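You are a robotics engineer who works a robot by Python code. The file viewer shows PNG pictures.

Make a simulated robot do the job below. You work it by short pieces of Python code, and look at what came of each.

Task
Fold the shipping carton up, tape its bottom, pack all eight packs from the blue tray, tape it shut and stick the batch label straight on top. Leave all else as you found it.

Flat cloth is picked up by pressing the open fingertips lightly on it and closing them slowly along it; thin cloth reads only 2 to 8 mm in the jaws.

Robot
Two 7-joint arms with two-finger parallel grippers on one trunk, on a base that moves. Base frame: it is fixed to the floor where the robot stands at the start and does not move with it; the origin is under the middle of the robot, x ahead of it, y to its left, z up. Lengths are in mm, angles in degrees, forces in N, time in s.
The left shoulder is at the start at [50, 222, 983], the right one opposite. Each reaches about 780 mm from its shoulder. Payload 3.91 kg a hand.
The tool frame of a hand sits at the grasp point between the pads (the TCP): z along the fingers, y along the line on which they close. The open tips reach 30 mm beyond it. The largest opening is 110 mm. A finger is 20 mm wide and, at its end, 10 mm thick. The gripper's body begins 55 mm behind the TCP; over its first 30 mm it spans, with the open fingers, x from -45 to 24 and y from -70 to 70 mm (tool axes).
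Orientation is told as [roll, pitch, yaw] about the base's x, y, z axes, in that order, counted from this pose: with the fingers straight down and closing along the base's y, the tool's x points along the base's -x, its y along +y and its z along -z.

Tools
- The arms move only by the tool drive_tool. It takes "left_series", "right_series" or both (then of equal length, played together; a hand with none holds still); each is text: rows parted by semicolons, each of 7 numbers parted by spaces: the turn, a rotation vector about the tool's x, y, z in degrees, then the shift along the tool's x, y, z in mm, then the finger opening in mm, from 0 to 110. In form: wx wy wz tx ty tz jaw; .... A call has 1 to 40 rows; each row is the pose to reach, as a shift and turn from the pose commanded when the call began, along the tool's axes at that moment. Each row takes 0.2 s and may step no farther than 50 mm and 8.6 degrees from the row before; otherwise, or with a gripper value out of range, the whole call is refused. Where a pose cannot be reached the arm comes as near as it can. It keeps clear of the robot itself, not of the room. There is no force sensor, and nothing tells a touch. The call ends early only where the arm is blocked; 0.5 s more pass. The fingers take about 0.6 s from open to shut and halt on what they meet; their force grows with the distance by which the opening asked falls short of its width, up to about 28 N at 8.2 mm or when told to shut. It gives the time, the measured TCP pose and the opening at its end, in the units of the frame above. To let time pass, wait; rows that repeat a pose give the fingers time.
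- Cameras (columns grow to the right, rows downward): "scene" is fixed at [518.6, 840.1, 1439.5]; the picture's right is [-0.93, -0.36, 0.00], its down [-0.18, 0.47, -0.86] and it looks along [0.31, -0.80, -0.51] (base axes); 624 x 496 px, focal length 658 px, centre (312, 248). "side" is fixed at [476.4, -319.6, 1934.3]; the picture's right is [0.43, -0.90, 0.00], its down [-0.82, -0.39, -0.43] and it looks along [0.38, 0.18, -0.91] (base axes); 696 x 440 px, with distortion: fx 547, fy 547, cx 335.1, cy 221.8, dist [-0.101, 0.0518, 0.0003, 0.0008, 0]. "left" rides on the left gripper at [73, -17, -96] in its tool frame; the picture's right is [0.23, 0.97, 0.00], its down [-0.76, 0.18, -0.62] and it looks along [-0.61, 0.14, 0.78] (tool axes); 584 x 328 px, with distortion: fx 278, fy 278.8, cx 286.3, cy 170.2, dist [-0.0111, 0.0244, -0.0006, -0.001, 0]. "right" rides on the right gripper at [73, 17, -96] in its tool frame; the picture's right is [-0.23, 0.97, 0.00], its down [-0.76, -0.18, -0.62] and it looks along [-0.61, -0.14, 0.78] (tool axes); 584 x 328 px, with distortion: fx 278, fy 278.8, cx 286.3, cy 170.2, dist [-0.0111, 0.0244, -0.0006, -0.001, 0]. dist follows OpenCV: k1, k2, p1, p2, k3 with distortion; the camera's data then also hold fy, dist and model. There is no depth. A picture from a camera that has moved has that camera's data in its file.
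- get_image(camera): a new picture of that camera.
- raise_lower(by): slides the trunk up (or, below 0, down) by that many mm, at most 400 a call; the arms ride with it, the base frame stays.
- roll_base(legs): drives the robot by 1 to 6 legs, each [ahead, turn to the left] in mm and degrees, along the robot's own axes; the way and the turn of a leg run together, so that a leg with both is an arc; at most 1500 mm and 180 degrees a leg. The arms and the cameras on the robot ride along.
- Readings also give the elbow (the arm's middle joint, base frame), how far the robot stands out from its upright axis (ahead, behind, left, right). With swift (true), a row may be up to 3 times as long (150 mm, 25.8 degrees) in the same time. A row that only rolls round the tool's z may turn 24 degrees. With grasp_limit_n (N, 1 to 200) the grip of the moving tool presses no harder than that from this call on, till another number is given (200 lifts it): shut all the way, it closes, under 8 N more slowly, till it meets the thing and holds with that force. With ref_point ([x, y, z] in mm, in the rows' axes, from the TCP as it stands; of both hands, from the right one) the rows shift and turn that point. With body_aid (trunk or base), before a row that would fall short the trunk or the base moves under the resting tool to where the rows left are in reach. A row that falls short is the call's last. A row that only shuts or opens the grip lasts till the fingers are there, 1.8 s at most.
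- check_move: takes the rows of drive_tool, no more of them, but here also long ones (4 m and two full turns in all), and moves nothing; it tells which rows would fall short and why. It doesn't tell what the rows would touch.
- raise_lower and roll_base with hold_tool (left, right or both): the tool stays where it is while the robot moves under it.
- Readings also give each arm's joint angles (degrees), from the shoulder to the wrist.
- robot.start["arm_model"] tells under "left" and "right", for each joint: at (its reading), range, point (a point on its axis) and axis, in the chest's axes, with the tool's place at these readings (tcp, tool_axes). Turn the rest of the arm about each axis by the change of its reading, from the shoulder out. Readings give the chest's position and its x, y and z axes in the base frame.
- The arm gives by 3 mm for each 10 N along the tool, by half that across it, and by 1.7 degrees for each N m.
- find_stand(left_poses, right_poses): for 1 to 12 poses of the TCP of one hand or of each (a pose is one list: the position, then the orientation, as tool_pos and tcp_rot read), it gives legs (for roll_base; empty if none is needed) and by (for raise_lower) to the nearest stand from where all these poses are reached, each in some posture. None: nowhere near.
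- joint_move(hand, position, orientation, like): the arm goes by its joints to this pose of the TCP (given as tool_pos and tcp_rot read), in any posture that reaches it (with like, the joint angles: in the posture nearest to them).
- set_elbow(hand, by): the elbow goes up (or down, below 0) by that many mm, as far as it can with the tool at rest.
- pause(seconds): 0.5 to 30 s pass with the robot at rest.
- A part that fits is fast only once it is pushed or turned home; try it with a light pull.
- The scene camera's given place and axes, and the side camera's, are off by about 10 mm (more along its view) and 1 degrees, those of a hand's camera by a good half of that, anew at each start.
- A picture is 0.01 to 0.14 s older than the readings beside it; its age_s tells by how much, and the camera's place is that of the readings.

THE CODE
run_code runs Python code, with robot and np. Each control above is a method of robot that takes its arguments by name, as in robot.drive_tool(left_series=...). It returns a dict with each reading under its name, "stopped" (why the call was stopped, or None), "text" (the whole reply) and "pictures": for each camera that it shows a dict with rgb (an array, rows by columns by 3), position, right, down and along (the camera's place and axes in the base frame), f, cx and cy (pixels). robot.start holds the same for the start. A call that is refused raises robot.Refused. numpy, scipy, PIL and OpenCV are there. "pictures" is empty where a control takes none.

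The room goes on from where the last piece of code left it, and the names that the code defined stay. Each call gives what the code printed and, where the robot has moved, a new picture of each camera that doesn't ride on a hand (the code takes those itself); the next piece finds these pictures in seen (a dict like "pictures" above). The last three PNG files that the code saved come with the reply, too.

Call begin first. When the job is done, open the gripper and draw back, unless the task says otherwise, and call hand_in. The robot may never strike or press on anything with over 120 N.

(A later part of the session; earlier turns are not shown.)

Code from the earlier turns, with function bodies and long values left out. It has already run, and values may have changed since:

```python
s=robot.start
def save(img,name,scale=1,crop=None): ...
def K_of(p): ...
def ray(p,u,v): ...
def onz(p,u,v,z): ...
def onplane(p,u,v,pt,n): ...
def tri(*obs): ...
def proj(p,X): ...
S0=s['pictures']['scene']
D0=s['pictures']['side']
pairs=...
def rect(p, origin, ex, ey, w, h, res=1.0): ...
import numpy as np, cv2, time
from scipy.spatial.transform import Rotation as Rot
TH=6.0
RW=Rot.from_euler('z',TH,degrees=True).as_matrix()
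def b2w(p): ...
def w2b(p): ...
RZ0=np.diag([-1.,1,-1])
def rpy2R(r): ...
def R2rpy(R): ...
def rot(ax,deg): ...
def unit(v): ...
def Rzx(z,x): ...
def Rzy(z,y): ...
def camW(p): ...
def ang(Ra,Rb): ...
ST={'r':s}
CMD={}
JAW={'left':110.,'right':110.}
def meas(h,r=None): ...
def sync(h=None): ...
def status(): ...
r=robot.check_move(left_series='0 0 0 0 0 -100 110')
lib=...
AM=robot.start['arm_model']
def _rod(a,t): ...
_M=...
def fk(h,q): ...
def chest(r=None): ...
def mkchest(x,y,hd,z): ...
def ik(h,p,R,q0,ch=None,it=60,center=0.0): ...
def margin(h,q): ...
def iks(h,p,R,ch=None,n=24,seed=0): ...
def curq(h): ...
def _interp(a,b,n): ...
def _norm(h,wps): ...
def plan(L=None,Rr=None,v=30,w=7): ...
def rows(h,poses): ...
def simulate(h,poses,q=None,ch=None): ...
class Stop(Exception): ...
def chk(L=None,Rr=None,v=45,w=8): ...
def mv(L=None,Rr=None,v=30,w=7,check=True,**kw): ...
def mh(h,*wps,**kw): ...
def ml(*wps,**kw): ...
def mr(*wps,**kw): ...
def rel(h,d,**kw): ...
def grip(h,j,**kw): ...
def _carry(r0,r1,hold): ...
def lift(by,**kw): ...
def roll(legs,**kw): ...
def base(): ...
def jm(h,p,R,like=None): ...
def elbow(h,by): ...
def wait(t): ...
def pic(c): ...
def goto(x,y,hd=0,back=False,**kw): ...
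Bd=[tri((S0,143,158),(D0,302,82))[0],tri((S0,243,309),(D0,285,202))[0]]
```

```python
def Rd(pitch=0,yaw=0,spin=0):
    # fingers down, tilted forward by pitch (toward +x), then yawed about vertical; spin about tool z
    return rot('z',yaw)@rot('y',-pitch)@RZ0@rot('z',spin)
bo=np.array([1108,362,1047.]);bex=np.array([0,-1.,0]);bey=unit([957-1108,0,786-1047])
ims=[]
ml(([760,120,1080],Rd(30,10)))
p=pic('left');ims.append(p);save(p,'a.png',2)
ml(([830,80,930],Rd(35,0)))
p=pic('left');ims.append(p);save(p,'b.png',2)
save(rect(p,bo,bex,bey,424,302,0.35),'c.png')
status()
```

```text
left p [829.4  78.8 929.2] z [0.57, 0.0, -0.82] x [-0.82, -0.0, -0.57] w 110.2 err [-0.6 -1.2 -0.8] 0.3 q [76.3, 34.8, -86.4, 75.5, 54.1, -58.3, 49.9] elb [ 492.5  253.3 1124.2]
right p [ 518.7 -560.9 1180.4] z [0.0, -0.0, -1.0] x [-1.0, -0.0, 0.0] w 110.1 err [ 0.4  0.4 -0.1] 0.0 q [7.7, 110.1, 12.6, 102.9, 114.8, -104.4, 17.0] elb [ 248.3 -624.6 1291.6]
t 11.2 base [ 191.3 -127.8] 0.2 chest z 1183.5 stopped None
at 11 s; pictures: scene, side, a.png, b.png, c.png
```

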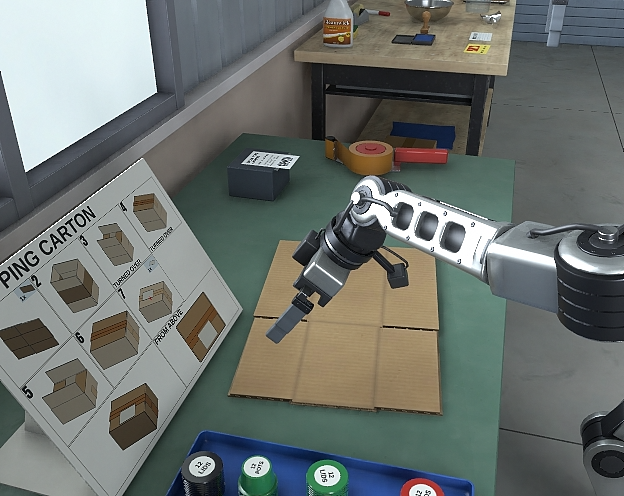

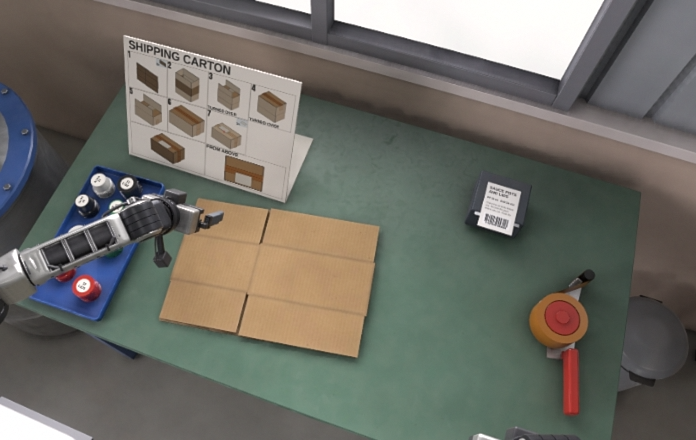

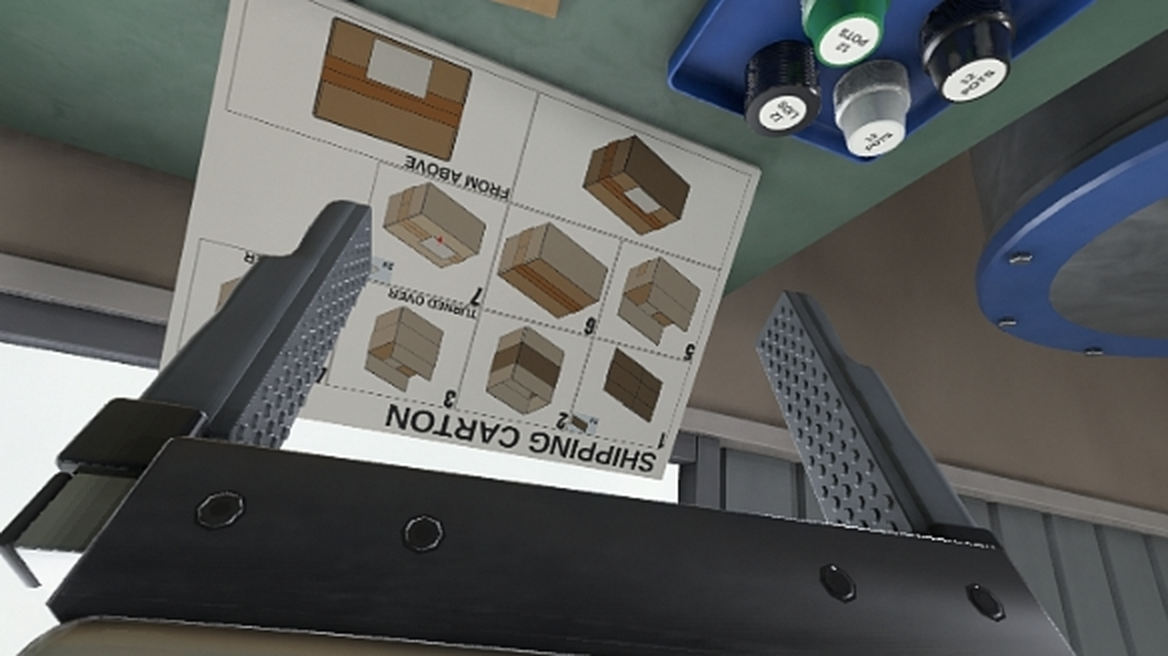

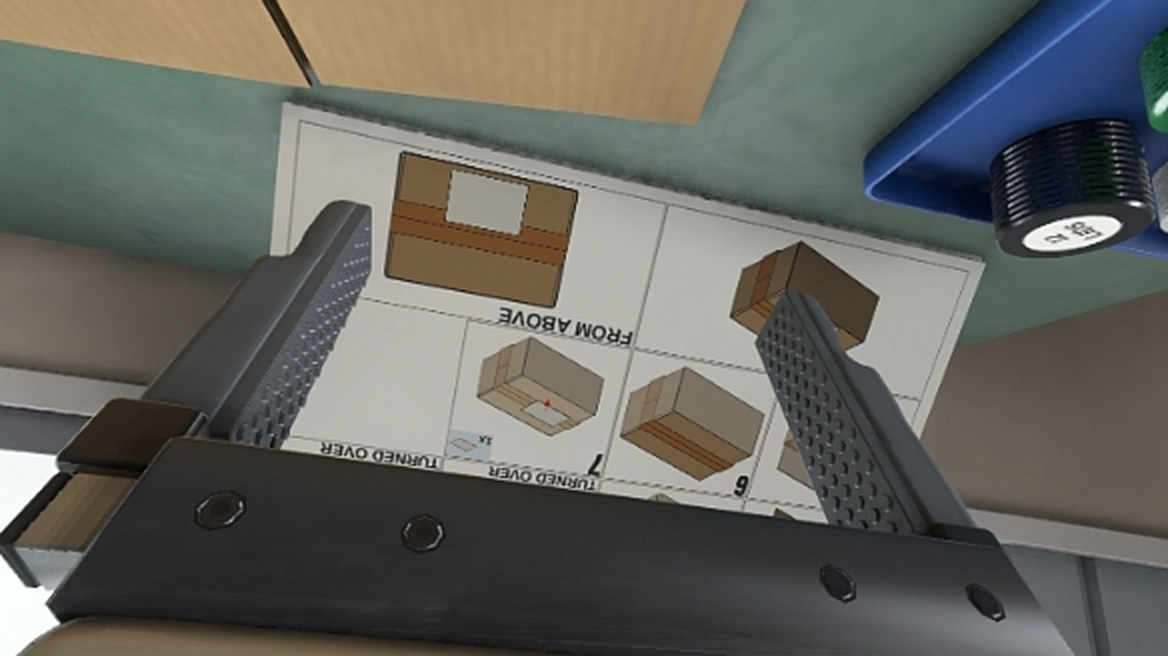

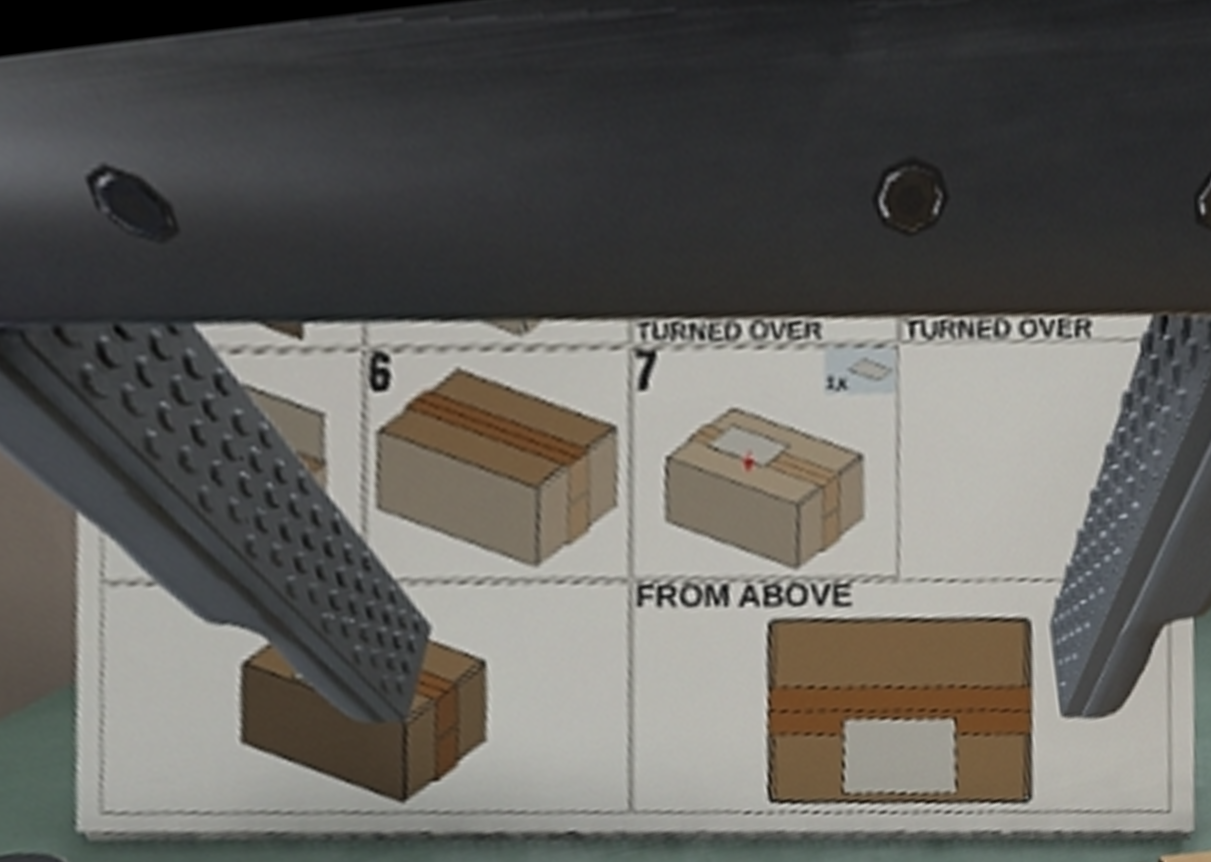

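```python
PICS={}
PICS['b1'],PICS['b2']=ims
ml(([700,150,1010],Rd(10,20)),([700,300,980],Rd(-15,0)))
p=pic('left');PICS['t1']=p;save(p,'a.png',2)
ml(([690,170,900],Rd(0,-80)))
p=pic('left');PICS['c1']=p;save(p,'b.png',2)
ml(([600,0,960],Rd(10,0)),([590,-80,850],Rd(20,0)))
p=pic('left');PICS['c2']=p;save(p,'c.png',2)
status()
```

```text
left p [588.  -79.1 849.2] z [0.34, 0.0, -0.94] x [-0.94, -0.01, -0.34] w 110.2 err [-2.   0.9 -0.8] 0.4 q [64.8, 25.0, -94.1, 110.6, 43.2, -84.2, 89.9] elb [ 495.2  205.6 1062.7]
right p [ 518.7 -560.8 1180.5] z [0.0, -0.0, -1.0] x [-1.0, -0.0, 0.0] w 110.1 err [0.5 0.5 0. ] 0.0 q [7.7, 110.0, 12.6, 103.0, 114.7, -104.4, 17.1] elb [ 246.2 -626.  1290.9]
t 20.7 base [ 191.3 -127.8] 0.2 chest z 1184.0 stopped None
at 21 s; pictures: scene, side, a.png, b.png, c.png
```

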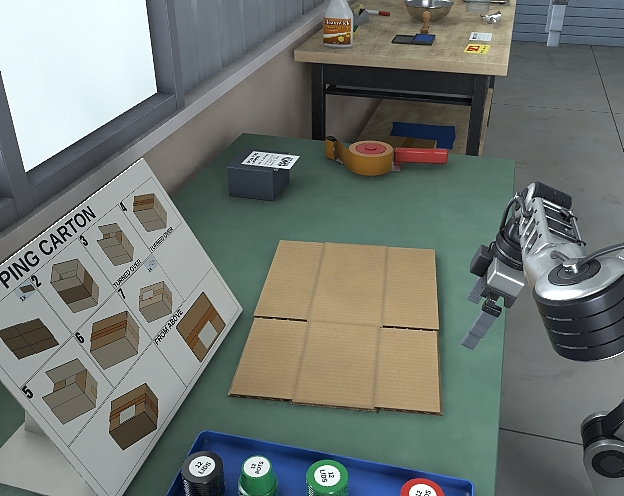

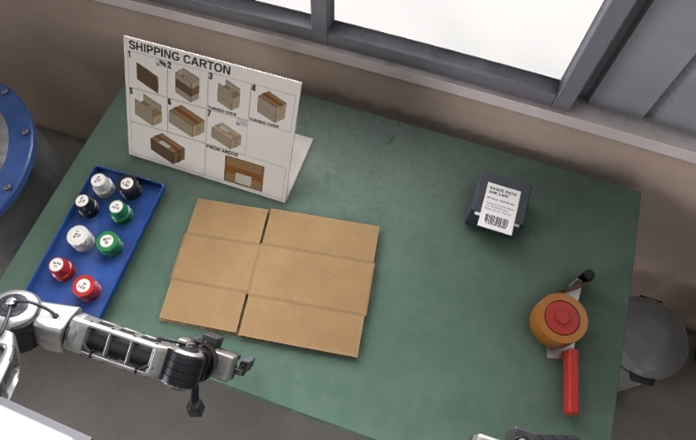

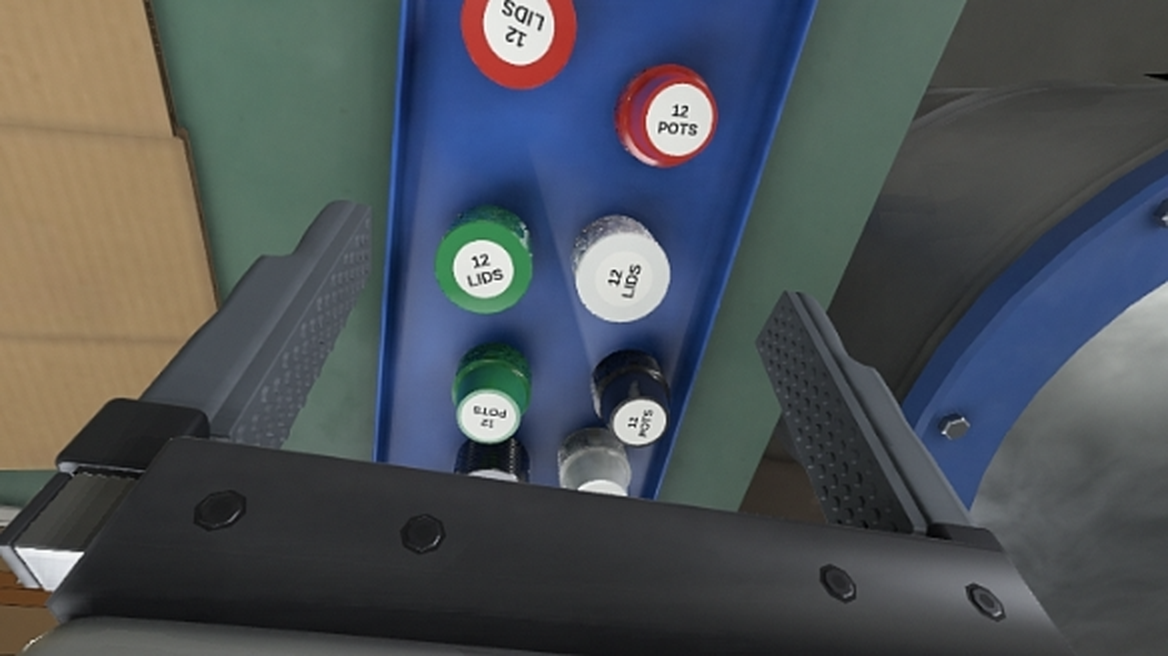

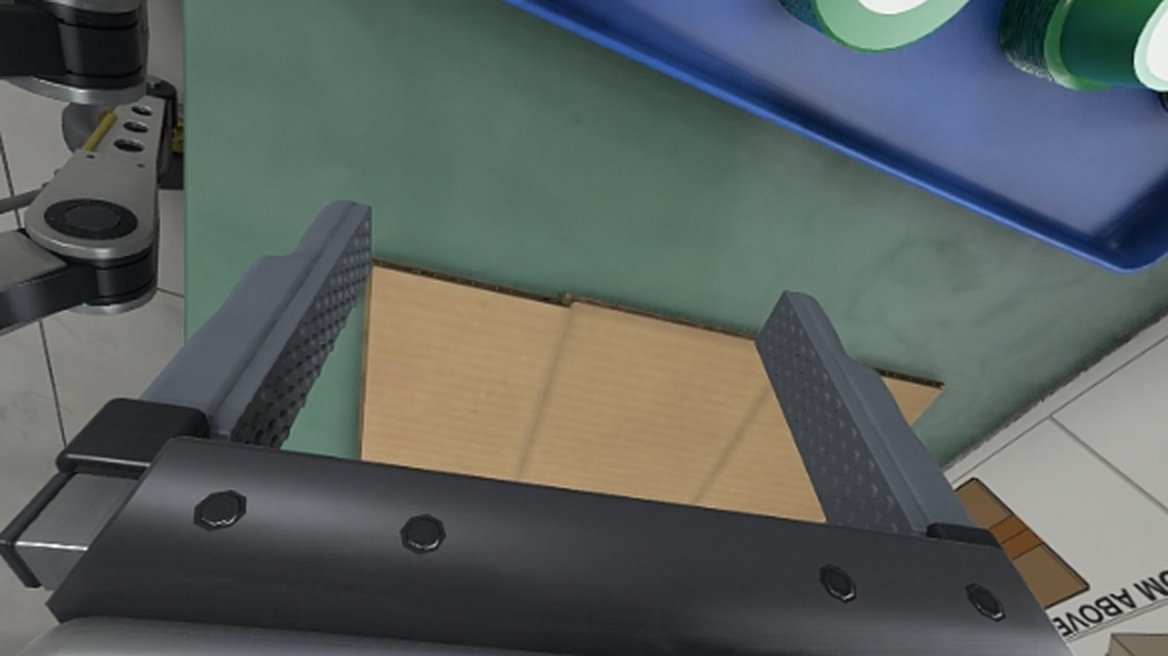

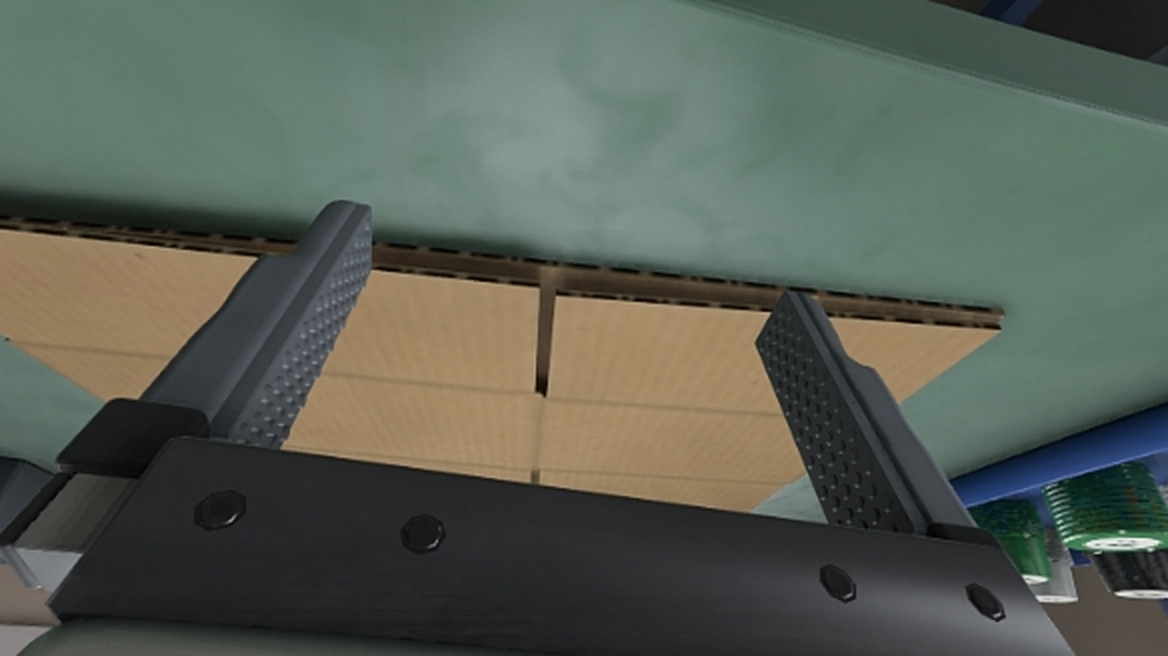

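```python
ml(([560,50,1100],Rd(10,0)))
goto(230,-450,0)
status()
mr(([720,-800,1100],Rd(10,0)),([850,-740,1020],Rd(0,0)))
p=pic('right');PICS['g1']=p;save(p,'a.png',2)
mr(([900,-740,960],Rd(5,0)))
p=pic('right');PICS['g2']=p;save(p,'b.png',2)
status()
```

```text
left p [ 595.9 -265.8 1099.2] z [0.18, -0.0, -0.98] x [-0.98, -0.01, -0.18] w 110.2 err [0. 0. 0.] 0.0 q [92.5, 50.7, -70.9, 125.6, 93.9, -103.4, 74.5] elb [ 479.    -2.2 1202.3]
right p [ 562.6 -878.4 1181.9] z [-0.0, 0.0, -1.0] x [-1.0, -0.02, 0.0] w 110.1 err [0. 0. 0.] 0.0 q [8.0, 109.4, 12.3, 103.5, 114.3, -104.4, 17.3] elb [ 295.4 -947.3 1290.2]
t 32.7 base [ 231.9 -449.2] 0.8 chest z 1186.7 stopped None
Traceback (most recent call last):
  File "code9", line 5, in <module>
    mr(([720,-800,1100],Rd(10,0)),([850,-740,1020],Rd(0,0)))
    ~~^^^^^^^^^^^^^^^^^^^^^^^^^^^^^^^^^^^^^^^^^^^^^^^^^^^^^^
Stop: CHECK: right hand would fall short: row 8, 9 (row 8: joint 1, 2 at its end (1 is at the shoulder); short by 3.0 mm and 0.0 degrees; another posture of the arm reaches the last pose; with body_aid the robot looks for a place from which the rows are in reach)
at 33 s; pictures: scene, side
```

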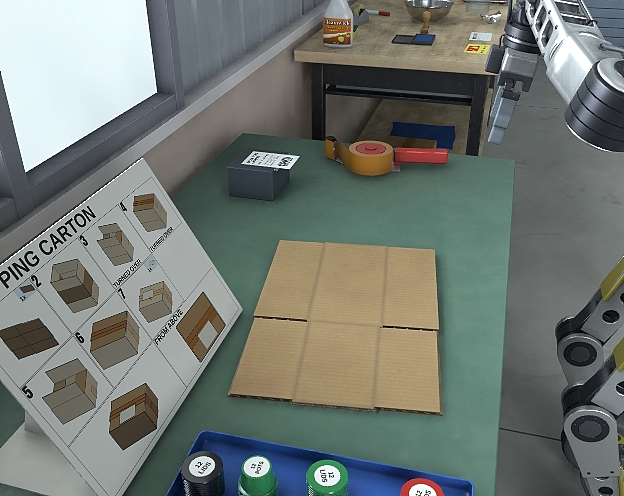

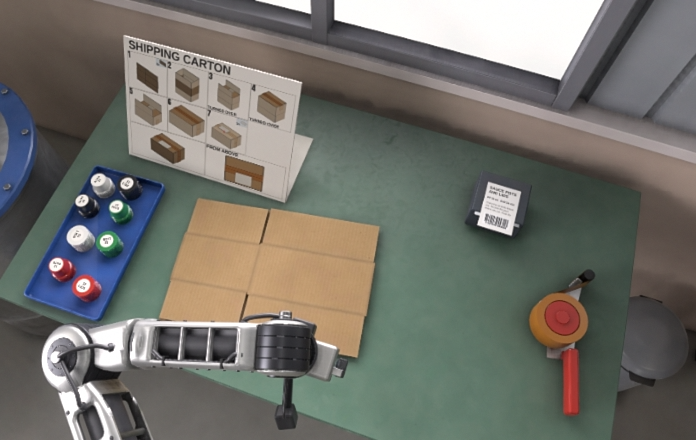

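```python
sol=iks('right',[780,-760,1080],Rd(5,0))
for o in sol: print(o)
jm('right',[780,-760,1080],Rd(5,0),like=[80,35,70,80,80,-80,60] if False else sol[0][0])
status()
```

```text
(array([102.3,  47.6, -94.2,  73.1,  94.3, -92.6,  26.4]), 22.362378259782588, array([ 499.2, -869.8, 1231.4]))
(array([  96.4,   47.5,  -84.3,   73.1,  -91.1,   96.7, -153.5]), 18.273363486147574, array([ 502.4, -869.6, 1212.8]))
(array([ 124.1,   40.6, -133.4,   73.1,  -61.7,   75.7, -158.5]), 13.477077320160447, array([ 490.5, -846.4, 1307.4]))
(array([125. , -14.1, 135.3,  73.1,  48.3,  68.5, 142.2]), 8.946287024135652, array([ 531.4, -604.4, 1342.6]))
(array([  81. ,   43.7,  -57.3,   73.1,   72.9, -108.4,   24.6]), 6.610538754927916, array([ 513.6, -857. , 1161.9]))
(array([-54.6, 140.4,  43.8,  73.1, 120.5, -74.4,  20.7]), 6.5540735308692035, array([ 490.3, -842.7, 1313.1]))
(array([  86.6,  -21.7,   67.5,   73.1,  -76.4, -105.9,  -47. ]), 1.316757851408891, array([ 566.7, -569.7, 1177.4]))
left p [ 595.8 -266.  1099.5] z [0.18, -0.0, -0.98] x [-0.98, -0.01, -0.18] w 110.2 err [-0.1 -0.2  0.3] 0.3 q [92.9, 50.5, -70.5, 125.3, 94.4, -103.8, 74.3] elb [ 480.9   -1.8 1198. ]
right p [ 779.6 -760.8 1079.7] z [0.09, 0.0, -1.0] x [-1.0, -0.0, -0.09] w 110.1 err [-0.4 -0.8 -0.3] 0.3 q [100.4, 47.3, -90.3, 72.8, 92.5, -94.6, 26.3] elb [ 502.9 -870.7 1222.1]
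t 36.4 base [ 231.9 -449.2] 0.8 chest z 1182.7 stopped None
at 36 s; pictures: scene, side
```

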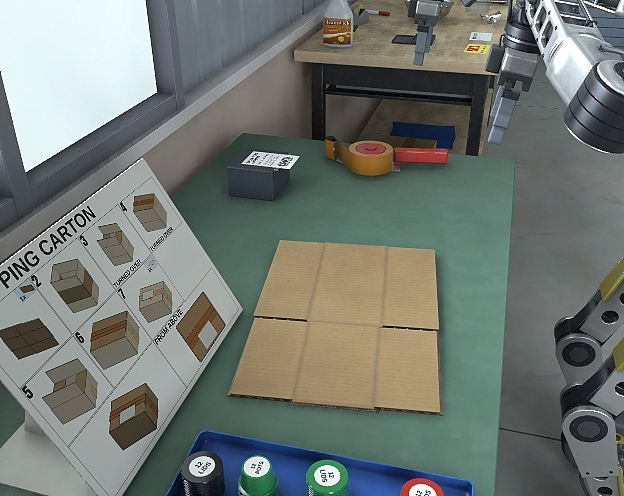

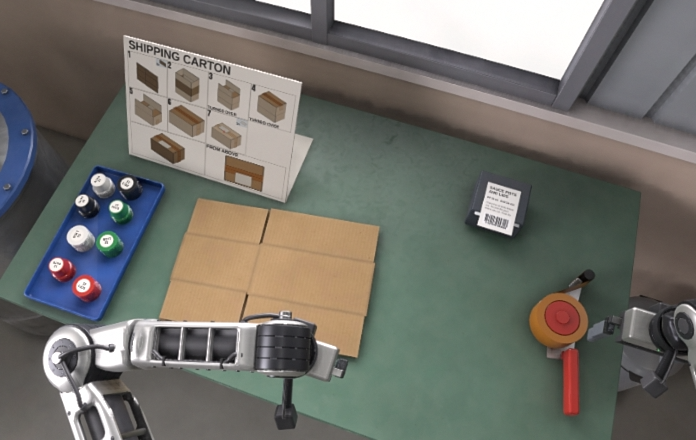

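```python
mr(([790,-745,980],Rd(0,0)))
p=pic('right');PICS['g1']=p;save(p,'a.png',2)
mr(([830,-745,930],Rd(0,0)))
p=pic('right');PICS['g2']=p;save(p,'b.png',2)
mr(([950,-740,920],Rd(22,0)))
p=pic('right');PICS['g3']=p;save(p,'c.png',2)
status()
```

```text
Traceback (most recent call last):
  File "code11", line 6, in <module>
    mr(([950,-740,920],Rd(22,0)))
    ~~^^^^^^^^^^^^^^^^^^^^^^^^^^^
Stop: CHECK: right hand would fall short: row 3 (row 3: the arm is stretched; short by 38.0 mm and 7.0 degrees; no clear posture reaches the last pose from here; it does with the base 100.0 mm ahead and 0.0 to the left; it does with the tool turned by [3.0, -30.0, 0.0] degrees about the base axes; with body_aid the robot looks for a place from which the rows are in reach)
at 39 s; pictures: scene, side, a.png, b.png
```

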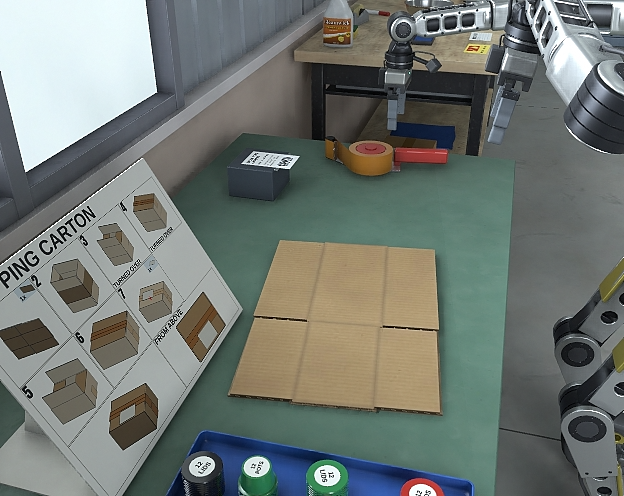

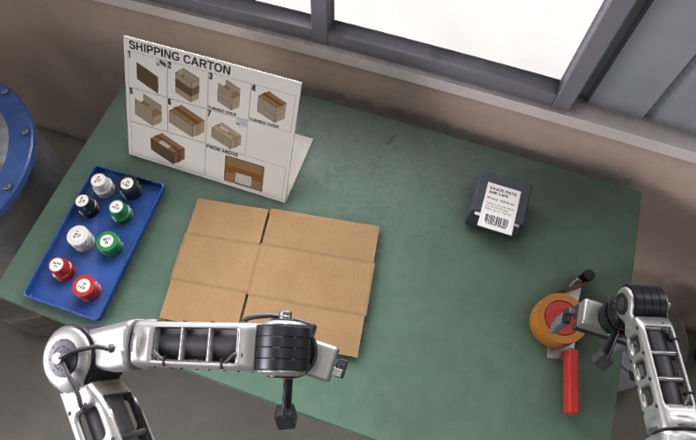

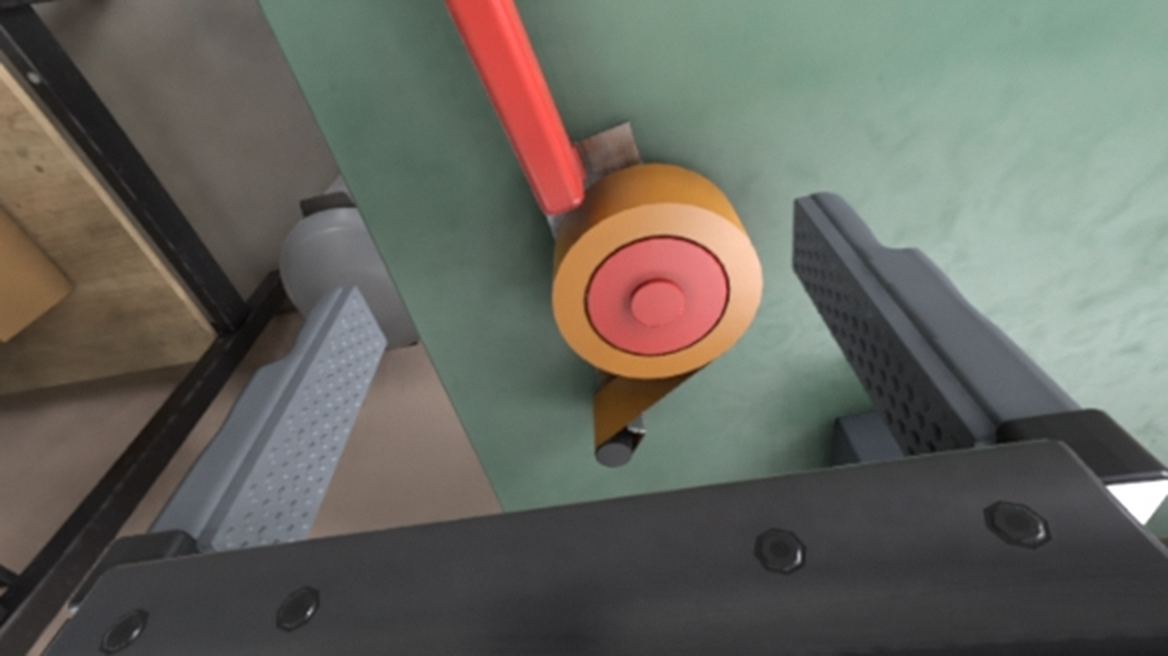

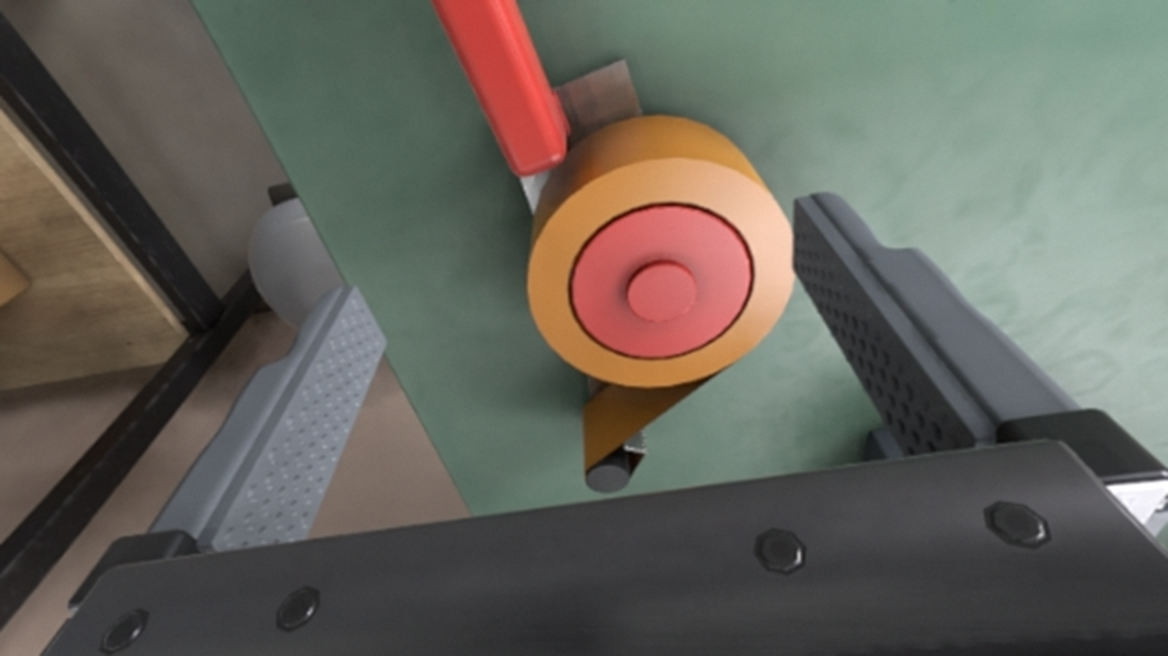

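```python
S=camW(seen['scene']);D=camW(seen['side'])
for uv in [(556,350),(561,425),(580,353),(590,427)]:
    print([onplane(S,*uv,[0,y,0],[0,1,0]) for y in (-449,-350)])
mr(([700,-720,1000],Rd(0,0)),([600,-650,950],Rd(0,70)))
p=pic('right');save(p,'a.png',2)
mr(([560,-650,1000],Rd(-35,0)))
p=pic('right');save(p,'b.png',2);PICS['self']=p
status()
```

```text
[array([ 388.6, -449. ,  519. ]), array([ 405.9, -350. ,  593.1])]
[array([ 339.5, -449. ,  306.5]), array([ 360.7, -350. ,  397.6])]
[array([ 339.4, -449. ,  521.3]), array([ 360.6, -350. ,  595.2])]
[array([ 277.7, -449. ,  316.8]), array([ 304. , -350. ,  407.1])]
left p [ 595.8 -265.9 1099.3] z [0.18, -0.0, -0.98] x [-0.98, -0.01, -0.18] w 110.2 err [-0.1 -0.1  0.1] 0.2 q [92.7, 50.8, -71.5, 125.7, 93.8, -102.9, 74.4] elb [ 476.5   -2.7 1205.1]
right p [ 560.3 -650.1  999.7] z [-0.57, -0.0, -0.82] x [-0.82, 0.0, 0.57] w 110.1 err [ 0.3 -0.1 -0.3] 0.3 q [90.2, 49.8, -96.4, 105.8, 117.8, -103.0, 59.0] elb [ 496.8 -880.2 1188.5]
t 44.8 base [ 231.9 -449.2] 0.8 chest z 1189.4 stopped None
at 45 s; pictures: scene, side, a.png, b.png
```

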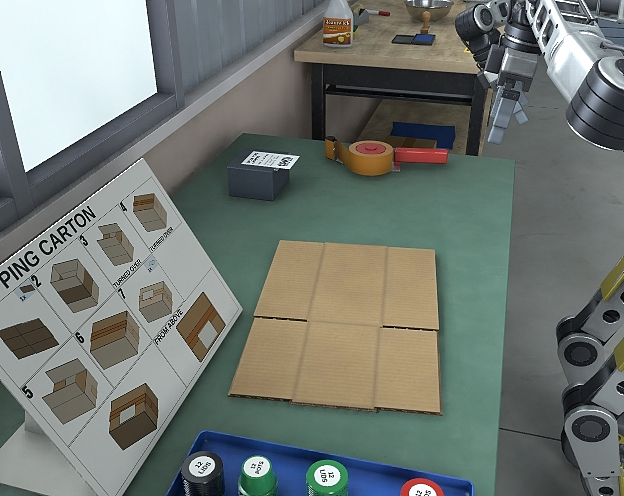

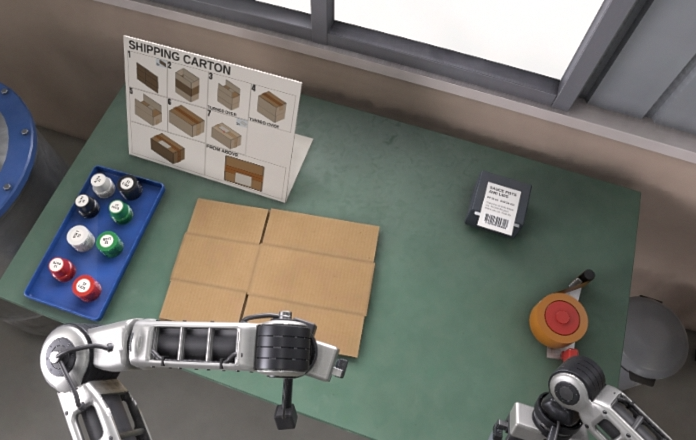

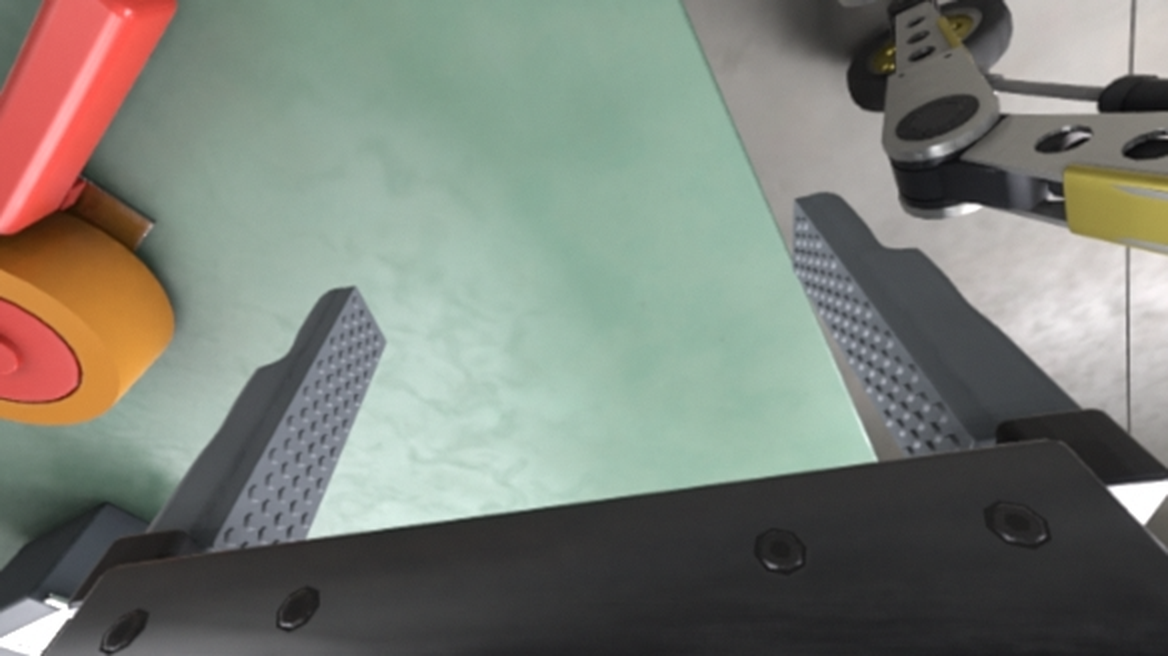

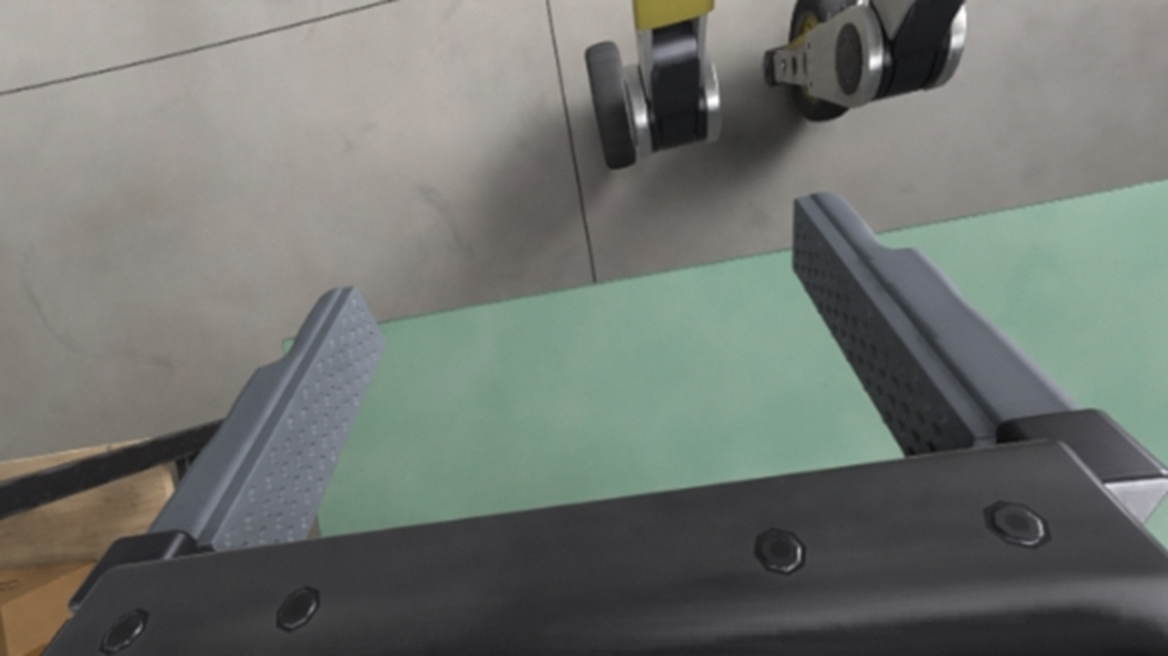

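```python
mr(([700,-740,1000],Rd(0,0)))
roll([[95,0]])
status()
mr(([925,-745,940],Rd(0,0)))
p=pic('right');PICS['g3']=p;save(p,'a.png',2)
try:
    mr(([940,-720,930],Rd(8,0,90)))
    p=pic('right');PICS['g4']=p;save(p,'b.png',2)
except Stop as e: print(e)
status()
```

```text
left p [ 687.2 -264.3 1099.1] z [0.18, -0.0, -0.98] x [-0.98, -0.01, -0.18] w 110.2 err [0. 0. 0.] 0.0 q [93.0, 50.7, -71.3, 125.5, 94.1, -103.2, 74.3] elb [ 568.1   -0.5 1202.7]
right p [ 793.9 -736.4 1000. ] z [0.0, -0.0, -1.0] x [-1.0, -0.0, -0.0] w 110.1 err [0. 0. 0.] 0.0 q [93.6, 57.6, -94.0, 96.2, 91.7, -88.8, 39.4] elb [ 561.2 -903.1 1193.2]
t 47.8 base [ 325.8 -448.2] 1.0 chest z 1186.9 stopped None
left p [ 687.4 -264.1 1099.5] z [0.18, -0.0, -0.98] x [-0.98, -0.01, -0.18] w 110.2 err [0.1 0.2 0.4] 0.1 q [93.3, 50.7, -71.1, 125.3, 94.5, -103.4, 74.3] elb [ 569.4   -4.5 1201. ]
right p [ 940.7 -721.1  928.6] z [0.14, -0.0, -0.99] x [0.0, 1.0, 0.0] w 110.1 err [ 0.7 -1.1 -1.4] 0.2 q [85.6, 32.7, -95.9, 53.2, 88.9, -73.5, 112.3] elb [ 641.2 -806.4 1159.7]
t 52.2 base [ 326.3 -448.3] 1.0 chest z 1182.9 stopped None
at 52 s; pictures: scene, side, a.png, b.png
```

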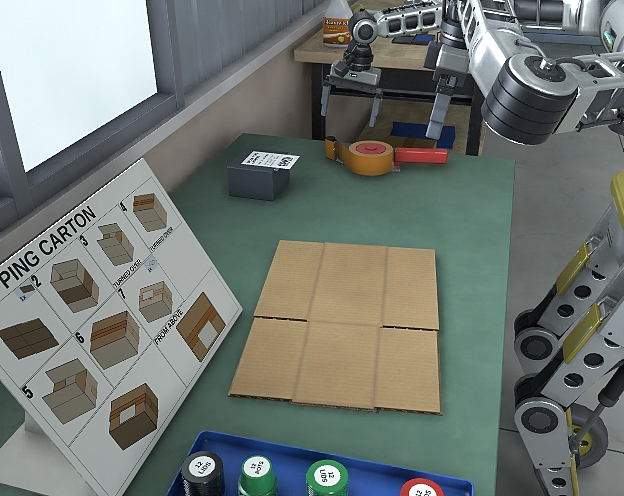

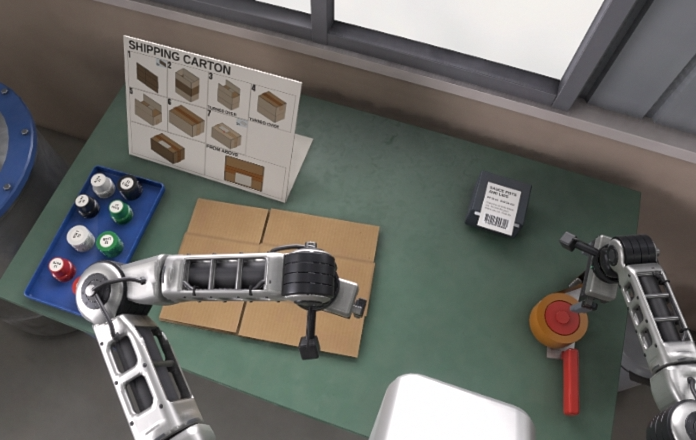

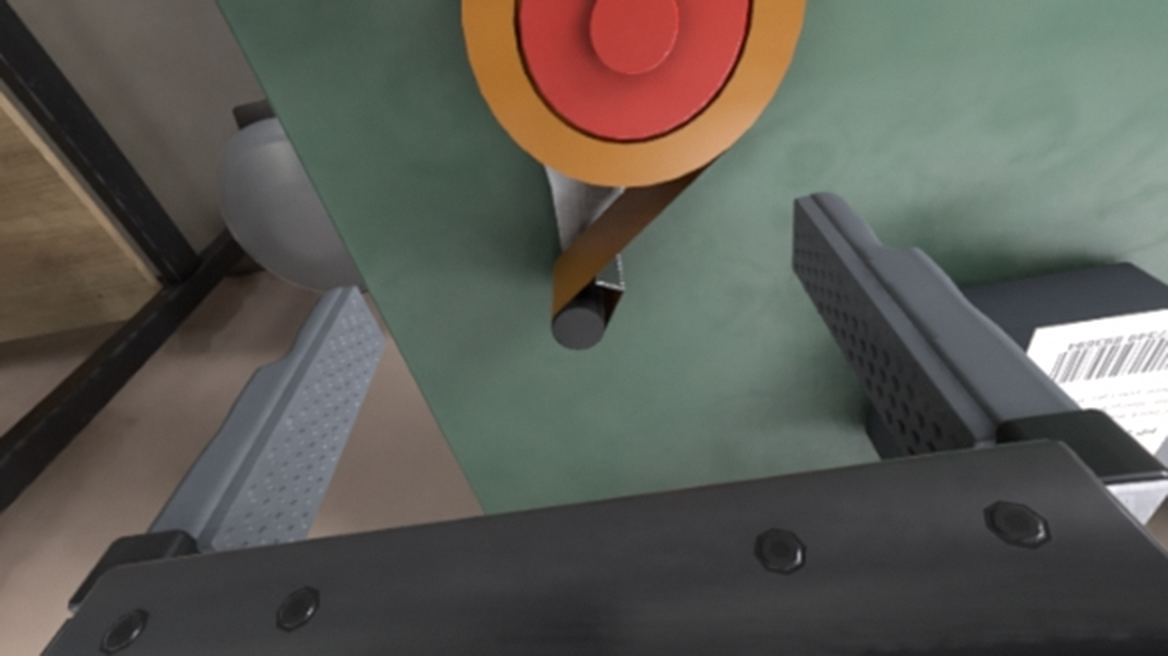

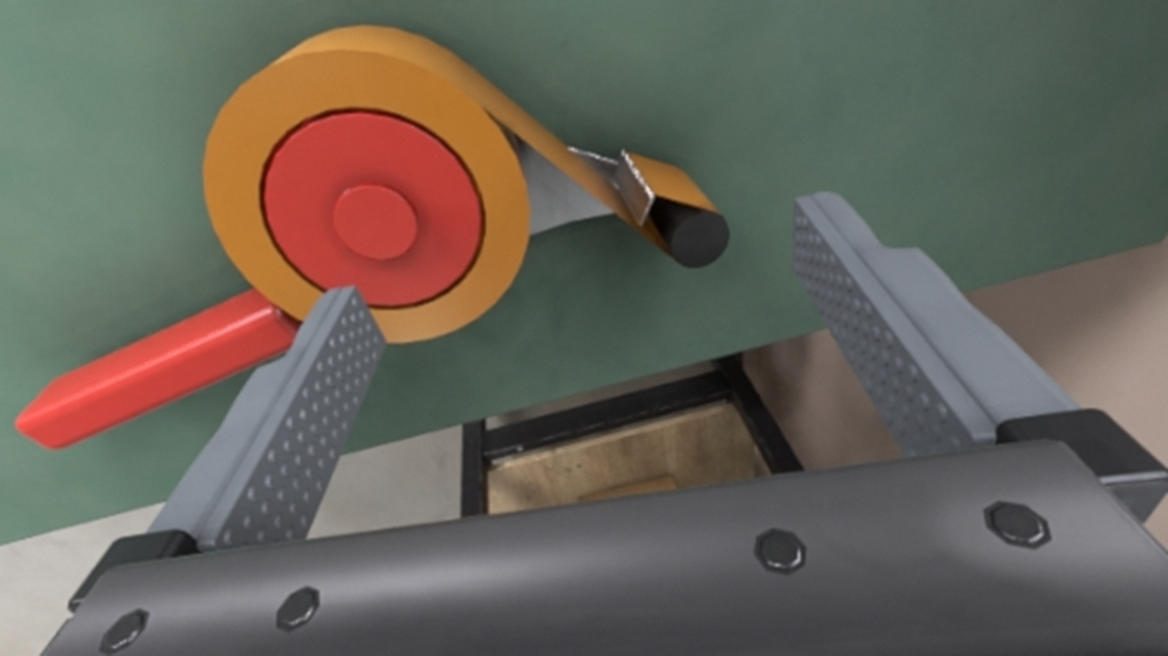

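```python
lift(-60)
sync()
mr(([965,-730,890],Rd(15,0,90)))
p=pic('right');PICS['g5']=p;save(p,'a.png',4,(150,0,450,200))
mr(([985,-740,890],Rd(15,0,130)))
p=pic('right');PICS['g6']=p;save(p,'b.png',4,(150,0,450,200))
mr(([950,-700,960],Rd(15,0,60)),([985,-535,940],Rd(20,0,0)))
p=pic('right');PICS['l1']=p;save(p,'c.png',2)
status()
```

```text
left p [ 688.1 -263.3 1038.7] z [0.18, -0.0, -0.98] x [-0.98, -0.01, -0.18] w 110.2 err [-0.1 -0.2 -1.5] 0.1 q [93.2, 50.7, -71.3, 125.4, 94.3, -103.3, 74.4] elb [ 569.7   -0.8 1141.5]
right p [ 982.8 -534.5  933.4] z [0.35, -0.0, -0.94] x [-0.94, 0.0, -0.35] w 110.0 err [-2.2  0.5 -6.6] 0.5 q [90.8, 9.4, -95.8, 45.7, 81.5, -70.6, 39.9] elb [ 678.  -691.2 1125.2]
t 60.2 base [ 326.3 -448.3] 1.0 chest z 1124.6 stopped None
at 60 s; pictures: scene, side, a.png, b.png, c.png
```

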